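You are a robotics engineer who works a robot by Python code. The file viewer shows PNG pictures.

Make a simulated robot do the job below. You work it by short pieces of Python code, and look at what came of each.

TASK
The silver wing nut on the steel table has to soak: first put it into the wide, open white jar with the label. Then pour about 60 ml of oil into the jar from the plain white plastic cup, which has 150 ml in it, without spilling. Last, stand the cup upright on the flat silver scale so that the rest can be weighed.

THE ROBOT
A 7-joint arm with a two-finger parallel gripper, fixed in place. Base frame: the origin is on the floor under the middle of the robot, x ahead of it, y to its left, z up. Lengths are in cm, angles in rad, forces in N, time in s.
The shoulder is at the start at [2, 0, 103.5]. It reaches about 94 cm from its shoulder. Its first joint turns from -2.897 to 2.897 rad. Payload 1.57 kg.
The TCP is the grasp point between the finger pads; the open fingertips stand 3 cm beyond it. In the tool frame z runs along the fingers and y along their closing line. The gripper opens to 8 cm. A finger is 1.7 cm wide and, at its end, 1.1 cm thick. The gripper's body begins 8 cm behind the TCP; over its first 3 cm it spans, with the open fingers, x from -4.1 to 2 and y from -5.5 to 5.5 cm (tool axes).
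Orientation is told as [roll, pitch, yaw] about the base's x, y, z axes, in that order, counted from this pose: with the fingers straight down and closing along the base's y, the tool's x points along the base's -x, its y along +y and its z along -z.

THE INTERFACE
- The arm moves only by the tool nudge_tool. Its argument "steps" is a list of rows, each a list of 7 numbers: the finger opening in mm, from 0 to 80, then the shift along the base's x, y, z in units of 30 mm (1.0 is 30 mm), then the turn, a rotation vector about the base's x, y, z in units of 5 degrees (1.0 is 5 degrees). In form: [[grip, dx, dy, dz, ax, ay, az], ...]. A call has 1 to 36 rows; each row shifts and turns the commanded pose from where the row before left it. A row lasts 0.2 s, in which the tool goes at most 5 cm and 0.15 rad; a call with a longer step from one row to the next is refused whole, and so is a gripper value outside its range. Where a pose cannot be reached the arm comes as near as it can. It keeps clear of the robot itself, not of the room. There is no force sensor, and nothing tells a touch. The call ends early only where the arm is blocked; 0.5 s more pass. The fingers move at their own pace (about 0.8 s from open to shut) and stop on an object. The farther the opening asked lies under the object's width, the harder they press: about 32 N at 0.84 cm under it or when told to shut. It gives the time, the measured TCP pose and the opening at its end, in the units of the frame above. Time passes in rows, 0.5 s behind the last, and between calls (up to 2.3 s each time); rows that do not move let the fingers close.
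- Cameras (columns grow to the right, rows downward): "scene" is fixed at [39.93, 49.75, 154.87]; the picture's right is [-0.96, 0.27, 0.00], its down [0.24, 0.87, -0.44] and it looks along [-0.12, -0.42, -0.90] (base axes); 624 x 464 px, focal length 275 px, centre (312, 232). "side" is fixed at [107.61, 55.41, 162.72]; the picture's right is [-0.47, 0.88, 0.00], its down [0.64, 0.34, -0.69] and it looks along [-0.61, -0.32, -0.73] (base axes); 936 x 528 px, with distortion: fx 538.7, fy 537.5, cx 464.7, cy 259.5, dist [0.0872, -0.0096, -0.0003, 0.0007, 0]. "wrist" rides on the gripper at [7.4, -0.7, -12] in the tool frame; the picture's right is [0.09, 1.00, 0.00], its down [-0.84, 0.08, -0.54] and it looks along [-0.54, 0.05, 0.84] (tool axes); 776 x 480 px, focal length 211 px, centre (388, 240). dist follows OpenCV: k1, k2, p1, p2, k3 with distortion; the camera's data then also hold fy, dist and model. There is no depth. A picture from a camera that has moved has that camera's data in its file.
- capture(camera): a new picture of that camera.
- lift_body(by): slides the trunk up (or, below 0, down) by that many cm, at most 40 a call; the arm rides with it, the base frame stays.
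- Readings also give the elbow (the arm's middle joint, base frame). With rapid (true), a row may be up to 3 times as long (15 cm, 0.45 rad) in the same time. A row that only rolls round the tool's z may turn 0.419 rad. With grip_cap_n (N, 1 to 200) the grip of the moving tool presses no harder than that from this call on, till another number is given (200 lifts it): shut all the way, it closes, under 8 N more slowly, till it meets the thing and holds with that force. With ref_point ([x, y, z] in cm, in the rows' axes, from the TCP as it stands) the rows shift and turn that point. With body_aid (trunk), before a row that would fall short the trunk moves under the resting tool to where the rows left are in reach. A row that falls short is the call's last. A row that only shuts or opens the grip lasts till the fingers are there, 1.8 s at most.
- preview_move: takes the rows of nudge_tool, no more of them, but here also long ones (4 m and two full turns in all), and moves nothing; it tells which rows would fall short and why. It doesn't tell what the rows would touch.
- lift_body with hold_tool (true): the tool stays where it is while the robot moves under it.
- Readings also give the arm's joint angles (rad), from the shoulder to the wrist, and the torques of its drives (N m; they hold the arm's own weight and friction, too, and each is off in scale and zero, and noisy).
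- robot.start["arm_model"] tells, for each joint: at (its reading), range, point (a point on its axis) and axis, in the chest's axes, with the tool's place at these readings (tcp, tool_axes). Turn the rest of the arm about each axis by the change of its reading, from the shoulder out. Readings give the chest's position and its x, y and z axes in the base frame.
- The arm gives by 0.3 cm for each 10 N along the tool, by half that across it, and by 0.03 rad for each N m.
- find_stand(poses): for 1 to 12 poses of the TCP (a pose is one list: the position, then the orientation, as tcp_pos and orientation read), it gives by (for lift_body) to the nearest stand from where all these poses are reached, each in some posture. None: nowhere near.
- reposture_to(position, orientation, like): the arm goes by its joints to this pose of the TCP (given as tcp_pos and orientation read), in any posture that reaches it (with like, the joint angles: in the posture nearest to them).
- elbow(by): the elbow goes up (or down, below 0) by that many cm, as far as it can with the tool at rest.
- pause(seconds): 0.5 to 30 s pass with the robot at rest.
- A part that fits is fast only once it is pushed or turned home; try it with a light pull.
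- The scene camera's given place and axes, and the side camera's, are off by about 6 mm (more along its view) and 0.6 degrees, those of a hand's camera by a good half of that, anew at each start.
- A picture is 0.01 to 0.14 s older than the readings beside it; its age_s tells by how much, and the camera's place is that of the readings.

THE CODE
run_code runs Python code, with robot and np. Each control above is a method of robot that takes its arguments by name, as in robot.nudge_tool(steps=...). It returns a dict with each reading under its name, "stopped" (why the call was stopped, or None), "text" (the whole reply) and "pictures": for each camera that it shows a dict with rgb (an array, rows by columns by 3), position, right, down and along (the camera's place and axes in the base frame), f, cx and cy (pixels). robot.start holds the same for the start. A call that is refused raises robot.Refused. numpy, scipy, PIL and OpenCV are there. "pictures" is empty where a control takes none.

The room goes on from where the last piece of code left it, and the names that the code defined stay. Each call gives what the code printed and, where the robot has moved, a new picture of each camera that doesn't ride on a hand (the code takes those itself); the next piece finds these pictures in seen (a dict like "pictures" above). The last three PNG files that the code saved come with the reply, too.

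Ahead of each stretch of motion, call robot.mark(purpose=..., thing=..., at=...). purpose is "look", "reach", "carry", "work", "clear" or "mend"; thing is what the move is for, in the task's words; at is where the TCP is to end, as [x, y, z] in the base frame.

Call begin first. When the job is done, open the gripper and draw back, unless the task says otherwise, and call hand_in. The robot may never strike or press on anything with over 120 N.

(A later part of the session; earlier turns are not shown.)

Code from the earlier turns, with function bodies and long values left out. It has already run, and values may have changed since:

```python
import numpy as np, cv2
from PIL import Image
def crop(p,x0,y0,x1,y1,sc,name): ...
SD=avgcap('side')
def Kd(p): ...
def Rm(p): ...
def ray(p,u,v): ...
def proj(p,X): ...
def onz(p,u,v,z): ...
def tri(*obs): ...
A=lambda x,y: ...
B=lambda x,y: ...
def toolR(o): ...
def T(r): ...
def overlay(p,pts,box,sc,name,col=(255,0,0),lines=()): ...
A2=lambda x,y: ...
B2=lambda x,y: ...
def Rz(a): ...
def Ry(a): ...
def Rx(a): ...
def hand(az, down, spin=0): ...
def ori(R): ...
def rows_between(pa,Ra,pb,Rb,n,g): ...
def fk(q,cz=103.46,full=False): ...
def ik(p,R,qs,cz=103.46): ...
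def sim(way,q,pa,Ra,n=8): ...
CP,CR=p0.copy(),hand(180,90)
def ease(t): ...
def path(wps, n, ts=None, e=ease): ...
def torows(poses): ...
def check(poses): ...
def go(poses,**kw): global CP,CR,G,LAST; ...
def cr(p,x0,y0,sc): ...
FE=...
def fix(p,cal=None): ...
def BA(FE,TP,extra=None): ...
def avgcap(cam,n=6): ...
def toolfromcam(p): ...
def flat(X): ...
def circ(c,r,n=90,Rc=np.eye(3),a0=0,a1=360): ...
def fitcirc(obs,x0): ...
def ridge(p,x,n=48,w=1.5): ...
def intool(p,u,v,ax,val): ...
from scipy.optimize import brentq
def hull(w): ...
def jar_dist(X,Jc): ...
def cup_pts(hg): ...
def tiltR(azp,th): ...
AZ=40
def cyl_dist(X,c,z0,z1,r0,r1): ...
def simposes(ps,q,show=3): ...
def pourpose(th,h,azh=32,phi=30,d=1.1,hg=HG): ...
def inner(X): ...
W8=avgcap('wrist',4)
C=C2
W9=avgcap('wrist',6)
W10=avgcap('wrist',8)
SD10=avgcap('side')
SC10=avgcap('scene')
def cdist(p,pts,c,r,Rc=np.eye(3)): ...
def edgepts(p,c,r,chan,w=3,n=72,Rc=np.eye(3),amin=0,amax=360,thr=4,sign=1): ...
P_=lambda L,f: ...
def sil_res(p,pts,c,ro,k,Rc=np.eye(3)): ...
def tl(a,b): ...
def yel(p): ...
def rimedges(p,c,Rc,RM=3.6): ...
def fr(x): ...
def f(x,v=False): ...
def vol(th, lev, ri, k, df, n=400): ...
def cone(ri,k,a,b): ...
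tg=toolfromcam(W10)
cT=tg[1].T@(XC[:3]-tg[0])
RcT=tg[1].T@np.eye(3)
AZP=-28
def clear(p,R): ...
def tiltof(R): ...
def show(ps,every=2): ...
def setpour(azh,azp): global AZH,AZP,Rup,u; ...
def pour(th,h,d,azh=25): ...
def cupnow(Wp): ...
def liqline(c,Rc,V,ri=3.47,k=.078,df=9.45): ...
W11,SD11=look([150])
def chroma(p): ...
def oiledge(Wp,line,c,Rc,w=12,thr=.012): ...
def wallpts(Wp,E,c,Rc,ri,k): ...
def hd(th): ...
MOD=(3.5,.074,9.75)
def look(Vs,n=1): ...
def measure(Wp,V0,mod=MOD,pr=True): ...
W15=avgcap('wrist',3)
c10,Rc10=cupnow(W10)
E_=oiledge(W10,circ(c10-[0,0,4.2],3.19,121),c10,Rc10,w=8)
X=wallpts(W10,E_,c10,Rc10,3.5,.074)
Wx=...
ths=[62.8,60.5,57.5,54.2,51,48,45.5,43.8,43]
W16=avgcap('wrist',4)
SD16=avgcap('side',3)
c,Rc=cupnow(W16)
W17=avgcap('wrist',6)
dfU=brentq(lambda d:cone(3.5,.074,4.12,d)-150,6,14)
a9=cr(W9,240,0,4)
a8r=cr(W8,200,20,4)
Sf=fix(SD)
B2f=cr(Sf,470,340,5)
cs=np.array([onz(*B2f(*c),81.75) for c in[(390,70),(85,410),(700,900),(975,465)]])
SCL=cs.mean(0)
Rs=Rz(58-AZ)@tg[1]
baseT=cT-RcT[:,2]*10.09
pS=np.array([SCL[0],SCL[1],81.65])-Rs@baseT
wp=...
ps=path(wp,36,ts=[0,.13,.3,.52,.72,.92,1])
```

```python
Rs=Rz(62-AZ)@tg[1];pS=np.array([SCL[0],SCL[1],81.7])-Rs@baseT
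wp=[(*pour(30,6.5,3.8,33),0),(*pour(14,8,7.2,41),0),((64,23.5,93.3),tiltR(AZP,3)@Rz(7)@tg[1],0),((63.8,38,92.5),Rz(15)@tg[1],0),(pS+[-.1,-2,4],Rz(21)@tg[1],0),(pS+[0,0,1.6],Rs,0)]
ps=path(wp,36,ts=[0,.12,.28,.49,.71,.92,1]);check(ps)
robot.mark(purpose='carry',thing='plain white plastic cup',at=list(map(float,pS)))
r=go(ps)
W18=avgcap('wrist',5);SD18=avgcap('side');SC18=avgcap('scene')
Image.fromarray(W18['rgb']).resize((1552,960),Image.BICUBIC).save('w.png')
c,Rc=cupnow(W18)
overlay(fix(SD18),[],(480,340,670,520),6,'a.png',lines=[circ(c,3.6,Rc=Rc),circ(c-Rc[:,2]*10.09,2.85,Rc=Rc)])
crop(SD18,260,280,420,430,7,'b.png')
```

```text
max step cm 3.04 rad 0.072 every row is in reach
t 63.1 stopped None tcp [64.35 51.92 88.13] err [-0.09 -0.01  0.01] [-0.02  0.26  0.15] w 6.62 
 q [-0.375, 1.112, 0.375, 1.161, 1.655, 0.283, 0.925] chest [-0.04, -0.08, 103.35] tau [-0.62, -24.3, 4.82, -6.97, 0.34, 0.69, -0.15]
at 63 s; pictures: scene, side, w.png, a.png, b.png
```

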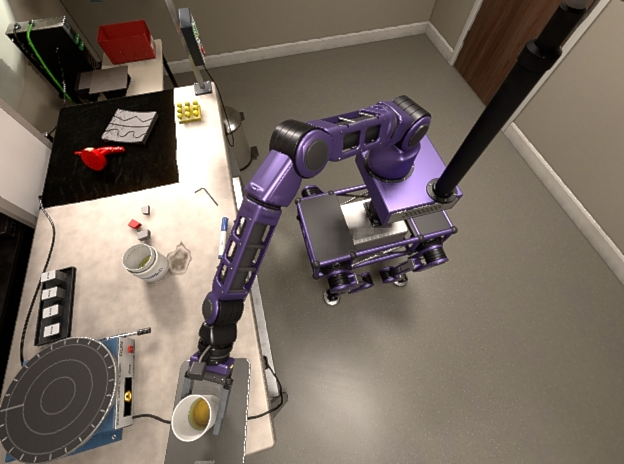

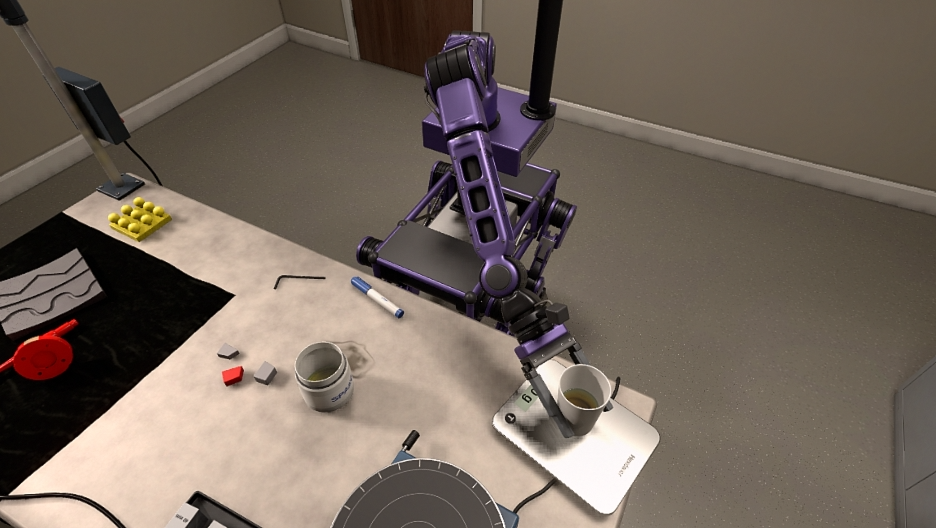

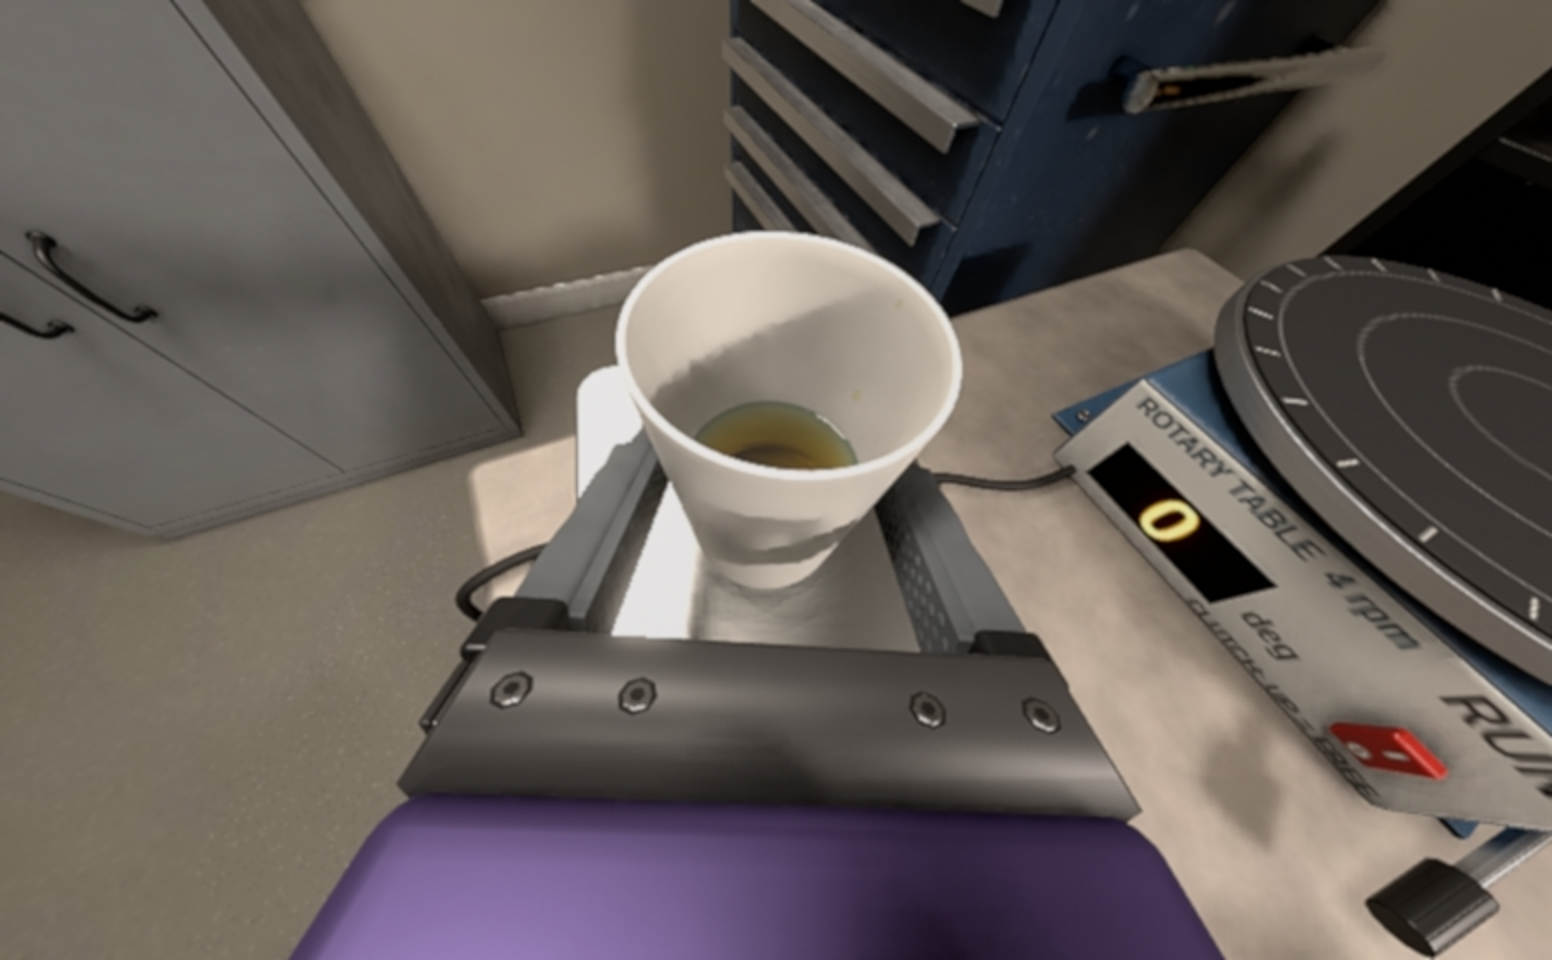

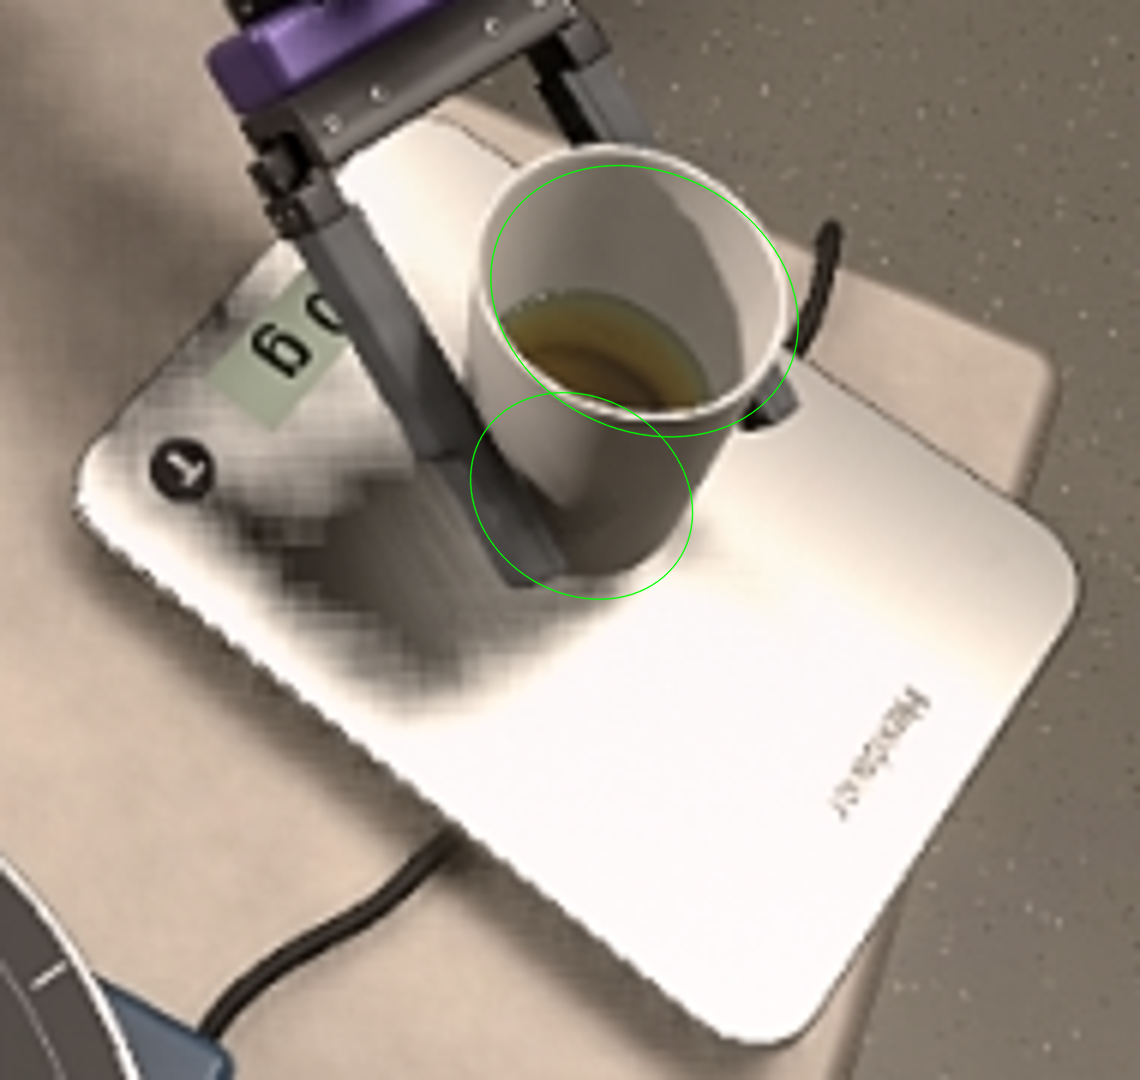

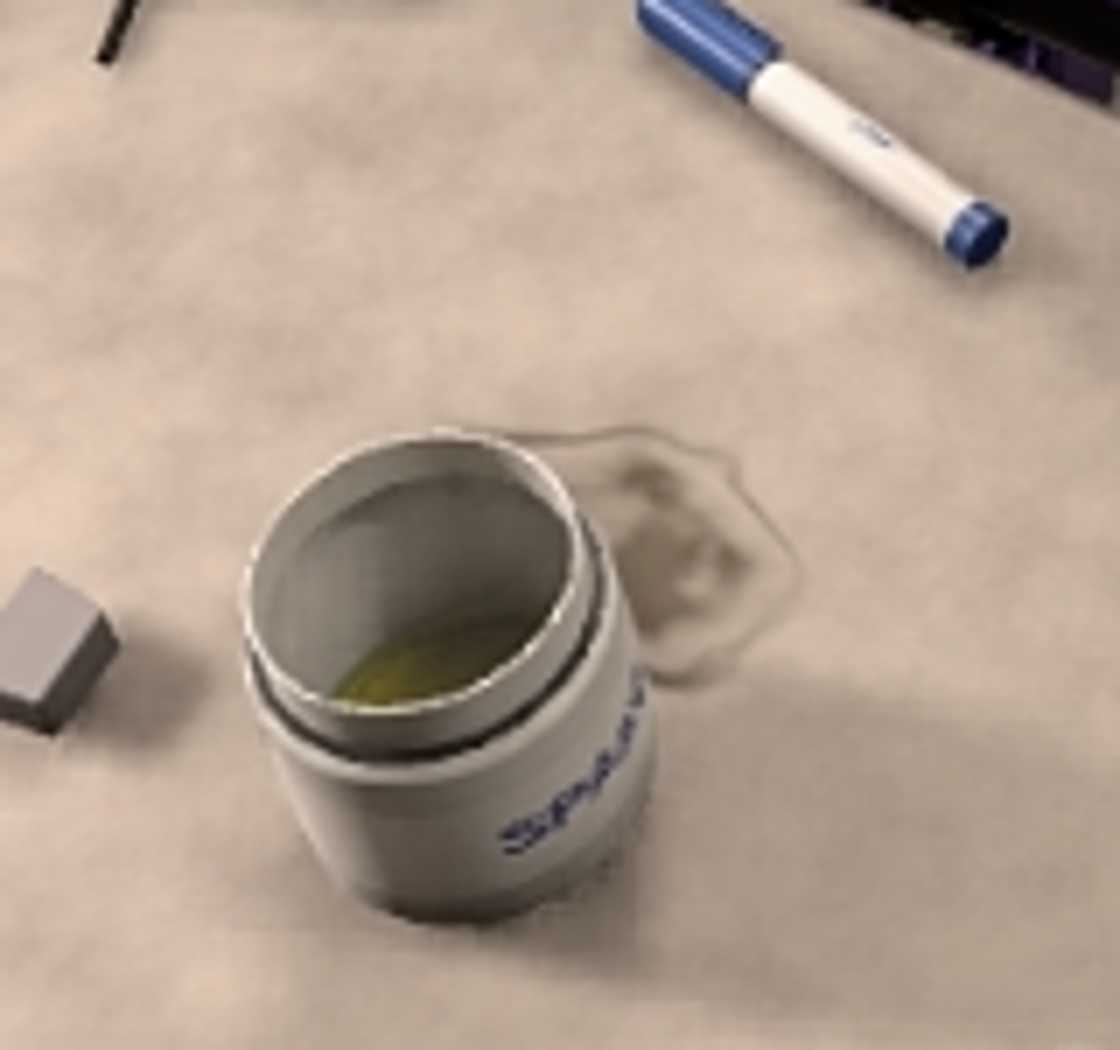

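```python
W19=avgcap('wrist',6)
def updepth(Wp,d0):
    c,Rc=cupnow(Wp);pf=fix(Wp);az=np.degrees(np.arctan2(*toolfromcam(Wp)[1][1::-1,2]))
    E_=edgepts(pf,c-Rc[:,2]*d0,3.5-.074*d0,yel(Wp),w=5,n=30,Rc=Rc,amin=az-15,amax=az+40,thr=4)
    X=wallpts(Wp,E_,c,Rc,3.5,.074);return np.round((c-X)@Rc[:,2],2)
d0=updepth(W10,4.1);d1=updepth(W19,6.1);print(d0[::3],d1[::3])
print('poured',cone(3.5,.074,np.median(d0),np.median(d1)),cone(3.45,.078,np.median(d0),np.median(d1)))
c,Rc=cupnow(W19);Eo2,_=rimedges(fix(W19),c,Rc);e=cdist(fix(W19),Eo2,c,3.69,Rc);print('rim',e.mean(),e.std(),c,'tilt',np.degrees(np.arccos(Rc[2,2])))
Cn=np.r_[c+[0,0,.5],3.6]
for it in range(3): Cn,e=fitcirc(ridge(fix(SD18),Cn,w=3 if it==0 else 1.5)+ridge(fix(SC18),Cn,w=3 if it==0 else 1.5),Cn)
C0,e0=fitcirc(ridge(fix(SD10),C)+ridge(fix(SC10),C),C)
print('rim now',Cn,e.std(),'rim on table',C0)
for n,o8,o9 in[('T',(565,275),(363,353)),('d4',(498,277),(275,353)),('d3',(343,311),(78,396)),('d2',(368,348),(110,444)),('d1',(523,307),(310,394))]:
    obs=[(fix(p),uu,vv) for p,uu,vv in FE[n]+[a8r(*o8),a9(*o9)]];print(n,np.round(tri(*obs)[0],2),'fixed only',np.round(tri(*obs[:2])[0],2),'wrist+side',np.round(tri(obs[1],*obs[3:])[0],2))
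```

```text
[4.07 4.07 4.07 4.07 4.07 4.07 4.07 4.07 4.06 4.06] [5.91 5.91 5.91 5.91 5.93 5.93 5.94 5.95 5.94 5.94]
poured 57.25606156248903 54.725156924387896
rim 0.3175438546692279 0.3467254288976971 [64.51981309 52.19392361 93.26399334] tilt 0.2489952567984768
rim now [64.45977606 51.72068462 93.62124063  3.58865465] 0.2157809420003434 rim on table [55.96974228 21.90089762 89.95964959  3.57160716]
T [68.31 42.58 81.78] fixed only [68.29 42.6  81.9 ] wrist+side [68.23 42.56 81.71]
d4 [66.22 44.3  81.78] fixed only [66.1  44.32 81.93] wrist+side [66.1  44.17 81.71]
d3 [60.27 45.7  81.65] fixed only [60.26 45.66 81.81] wrist+side [60.29 45.6  81.72]
d2 [59.73 43.35 81.59] fixed only [59.71 43.31 81.76] wrist+side [59.71 43.35 81.57]
d1 [65.59 41.89 81.76] fixed only [65.53 41.94 81.91] wrist+side [65.52 41.93 81.64]
at 63 s; pictures: none, as the robot has not moved
```

```python
tgt=CP+[.05,0,-1.72]
robot.mark(purpose='carry',thing='plain white plastic cup',at=list(map(float,tgt)))
r=go(path([(tgt,CR,0)],7))
SD20=avgcap('side',3);W20=avgcap('wrist',3)
crop(SD20,490,350,630,460,9,'a.png');crop(W20,295,105,495,325,5,'b.png')
c,Rc=cupnow(W20);Eo2,_=rimedges(fix(W20),c,Rc);e=cdist(fix(W20),Eo2,c,3.69,Rc);print('rim',e.mean(),e.std(),c)
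```

```text
t 64.6 stopped None tcp [64.15 51.91 86.39] err [-0.34 -0.02 -0.01] [0.07 0.18 0.1 ] w 6.62 
 q [-0.368, 1.143, 0.389, 1.157, 1.723, 0.283, 0.834] chest [-0.05, -0.09, 103.35] tau [-0.89, -23.33, 4.06, -6.0, 0.19, 0.55, -0.16]
rim 0.6155555435906901 0.4309965422950017 [64.43557741 52.2213304  91.62771238]
at 65 s; pictures: scene, side, a.png, b.png
```

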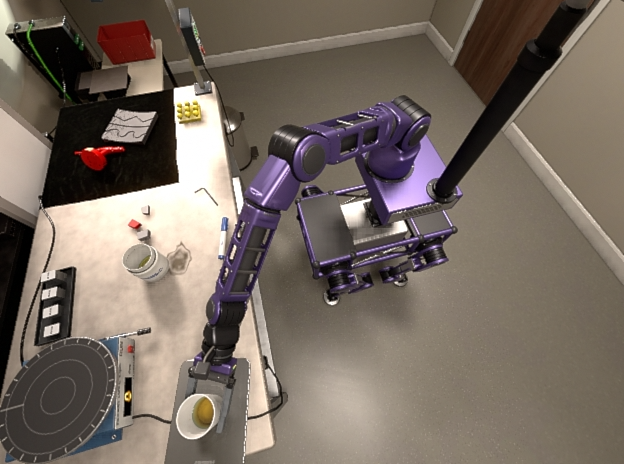

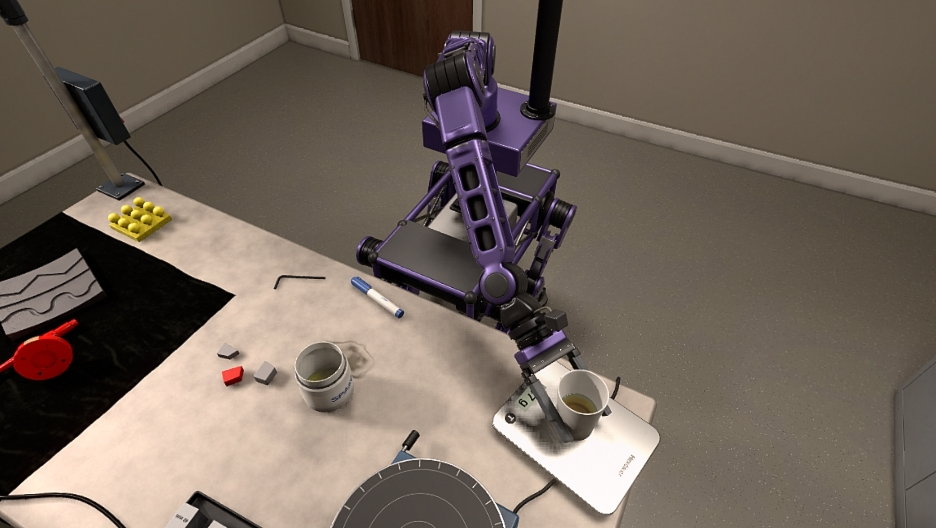

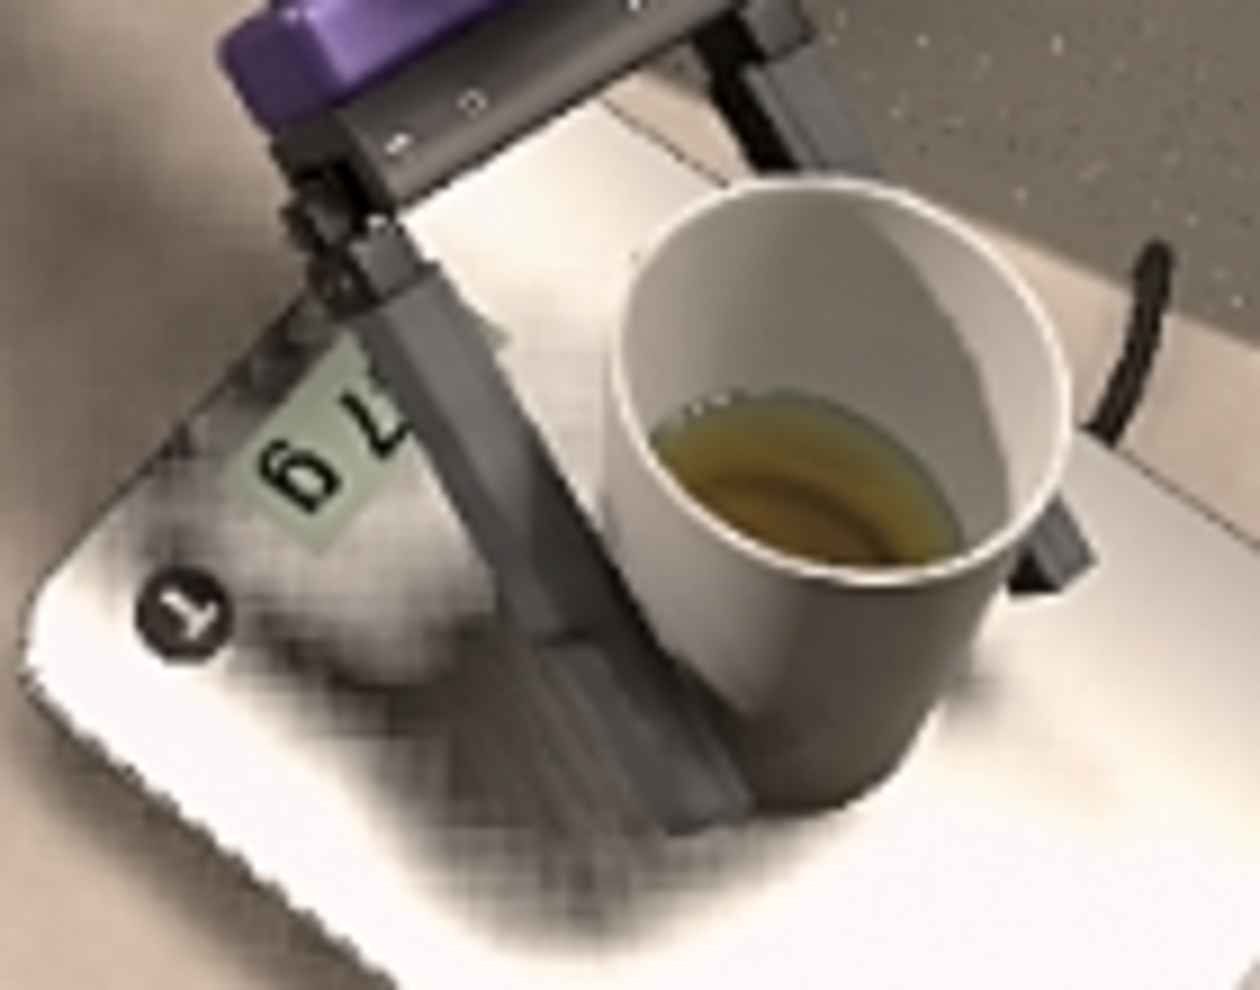

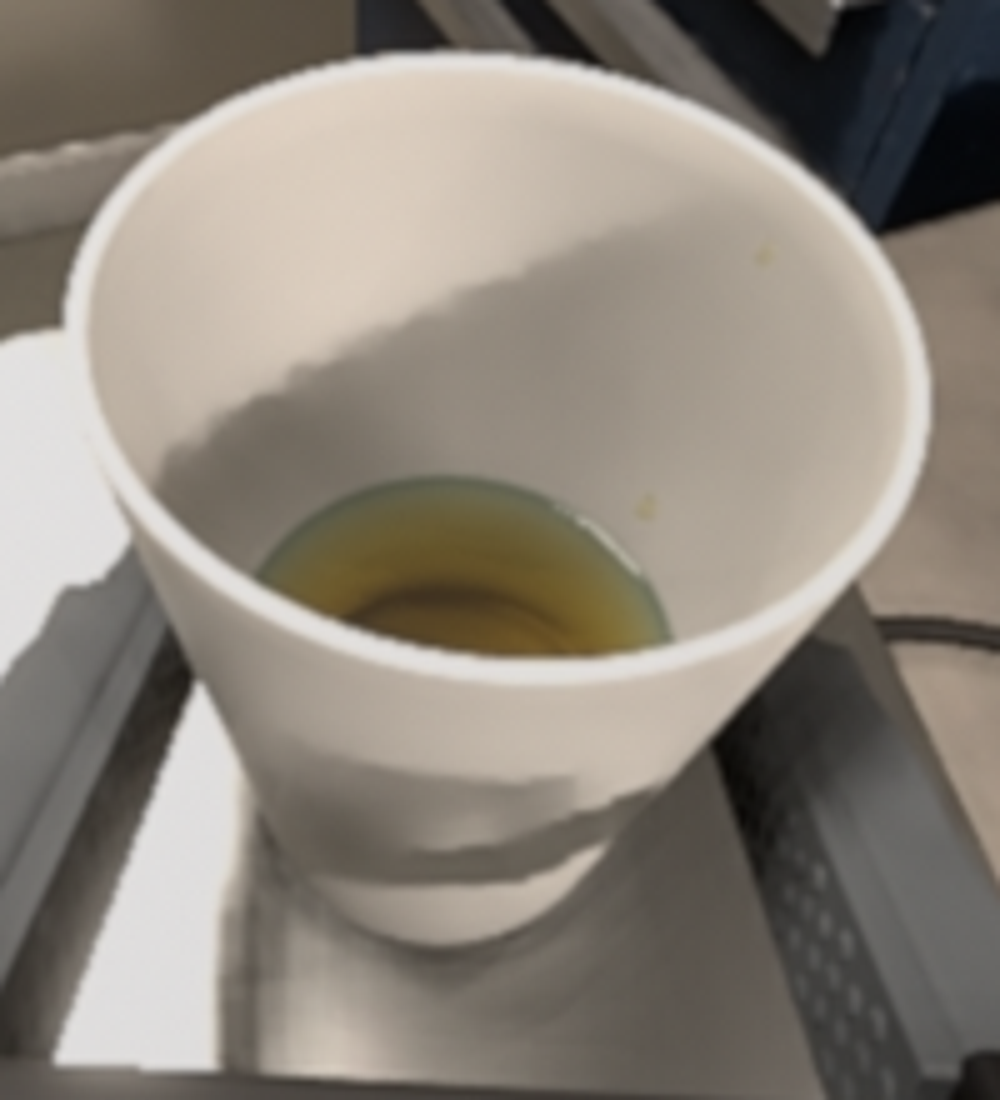

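```python
back=-CR[:,2];e1=CP+back*8+[-.15,0,0];e2=CP+back*14+[-.15,0,4]
robot.mark(purpose='clear',thing='plain white plastic cup',at=list(map(float,e2)))
ps=[(CP.copy(),CR,80.)]+[(p,R,80.) for p,R,_ in path([(e1,CR,80),(e2,CR,80)],13)]
check(ps)
r=go(ps)
SD21=avgcap('side',4);SC21=avgcap('scene',4);W21=avgcap('wrist',4)
crop(SD21,480,330,670,520,6,'a.png');Image.fromarray(W21['rgb']).resize((1552,960),Image.BICUBIC).save('b.png')
crop(SC21,100,190,290,464,4,'c.png')
```

```text
max step cm 1.90 rad 0.000 every row is in reach
t 68.2 stopped None tcp [58.39 41.02 96.54] err [-0.06  0.08 -0.23] [ 0.07  0.18 -0.01] w 7.99 
 q [-0.159, 0.717, 0.415, 1.688, 1.885, 0.394, 0.688] chest [-0.05, -0.09, 103.35] tau [-0.8, -18.48, 4.13, -5.94, 0.08, 0.64, -0.15]
at 68 s; pictures: scene, side, a.png, b.png, c.png
```

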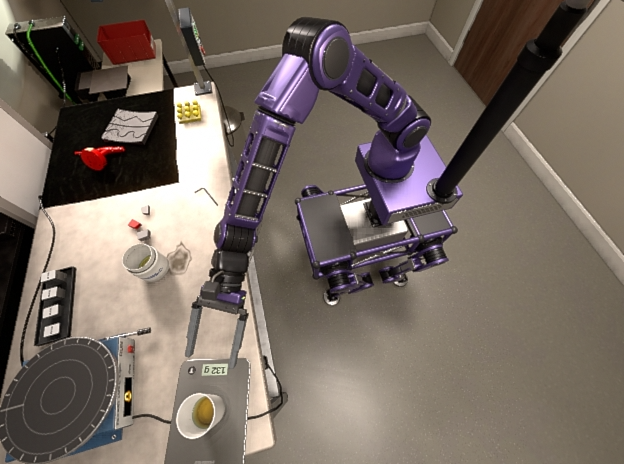

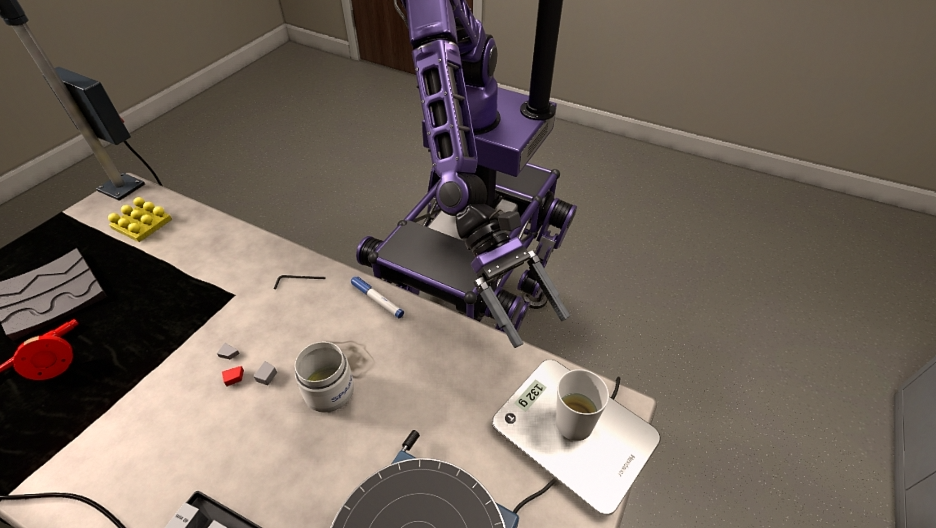

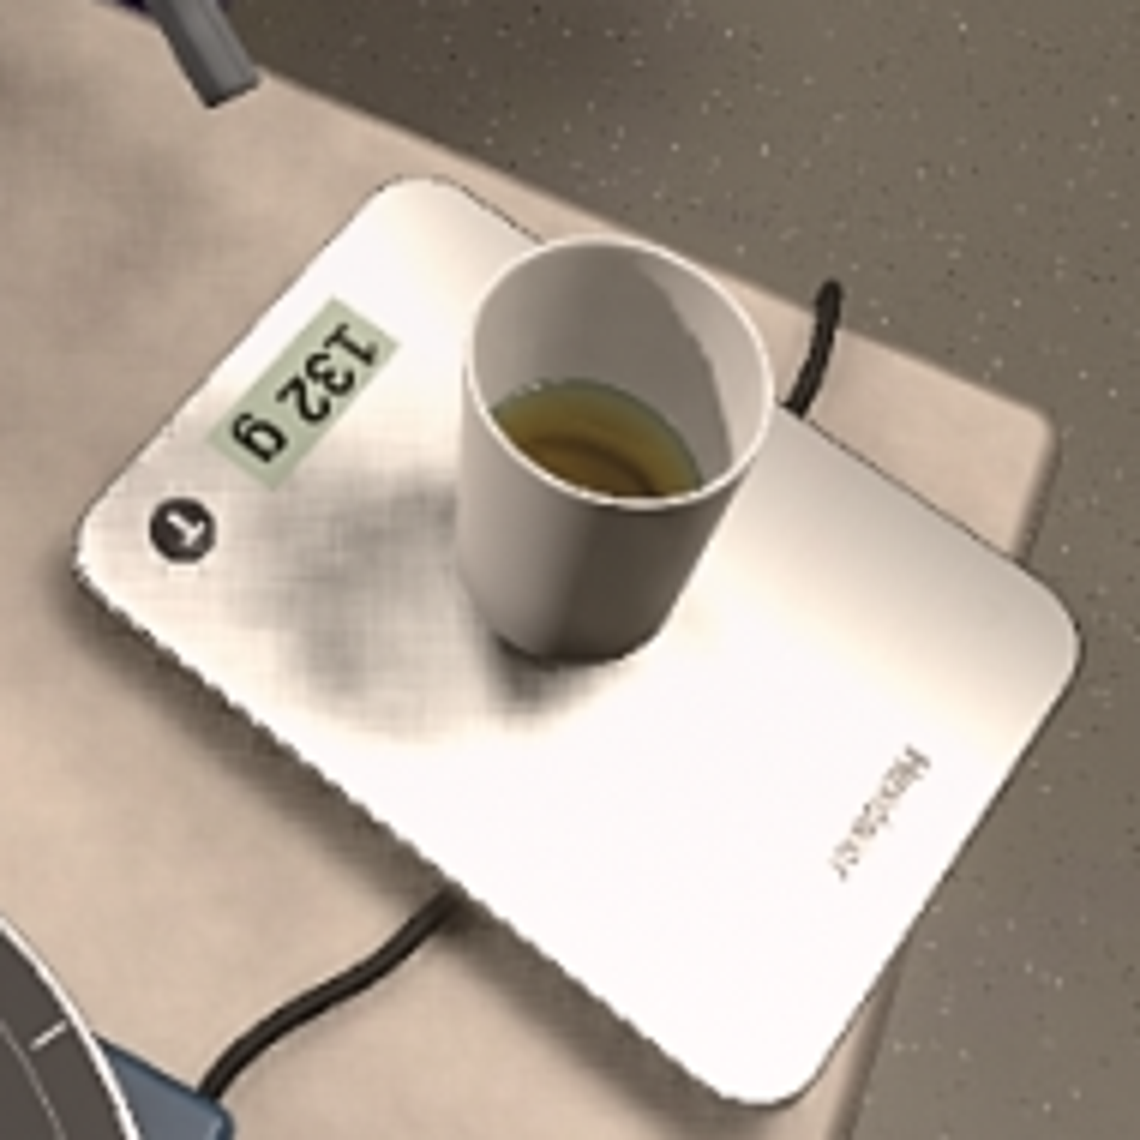

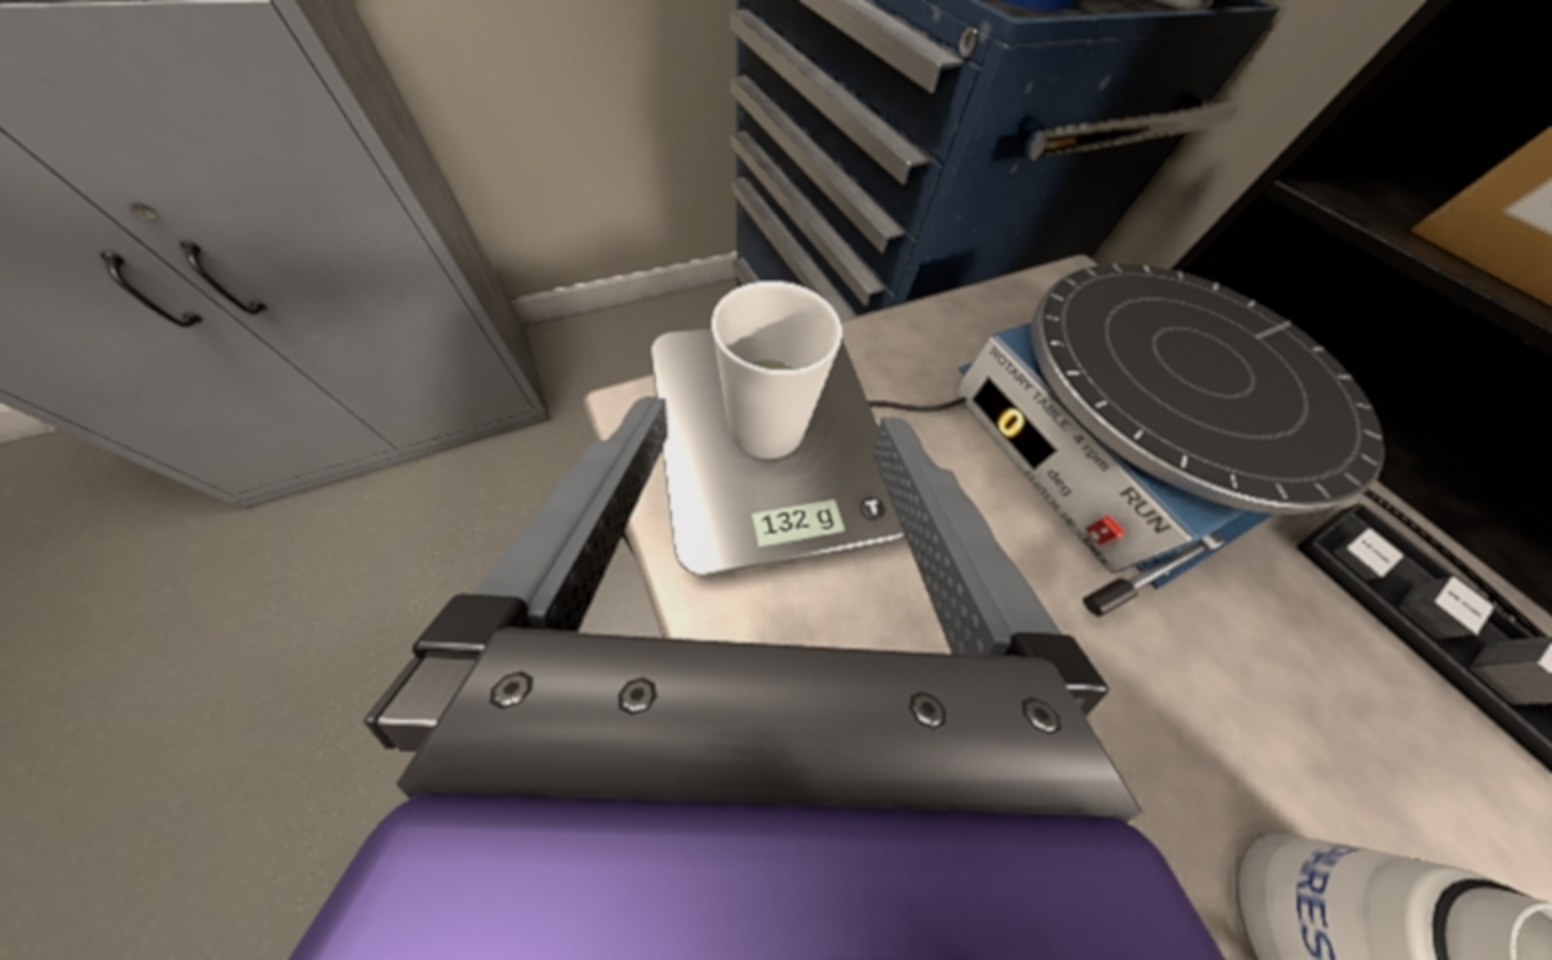

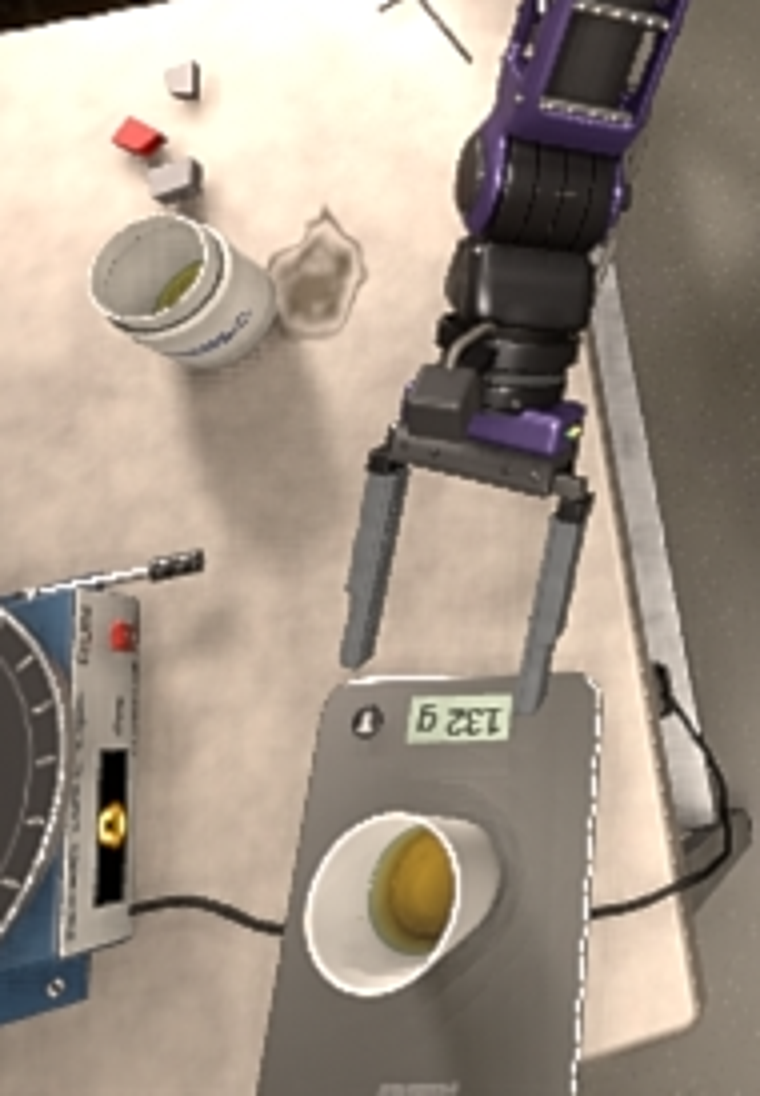

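Request:
hand_in()

```text
Handed in.
```

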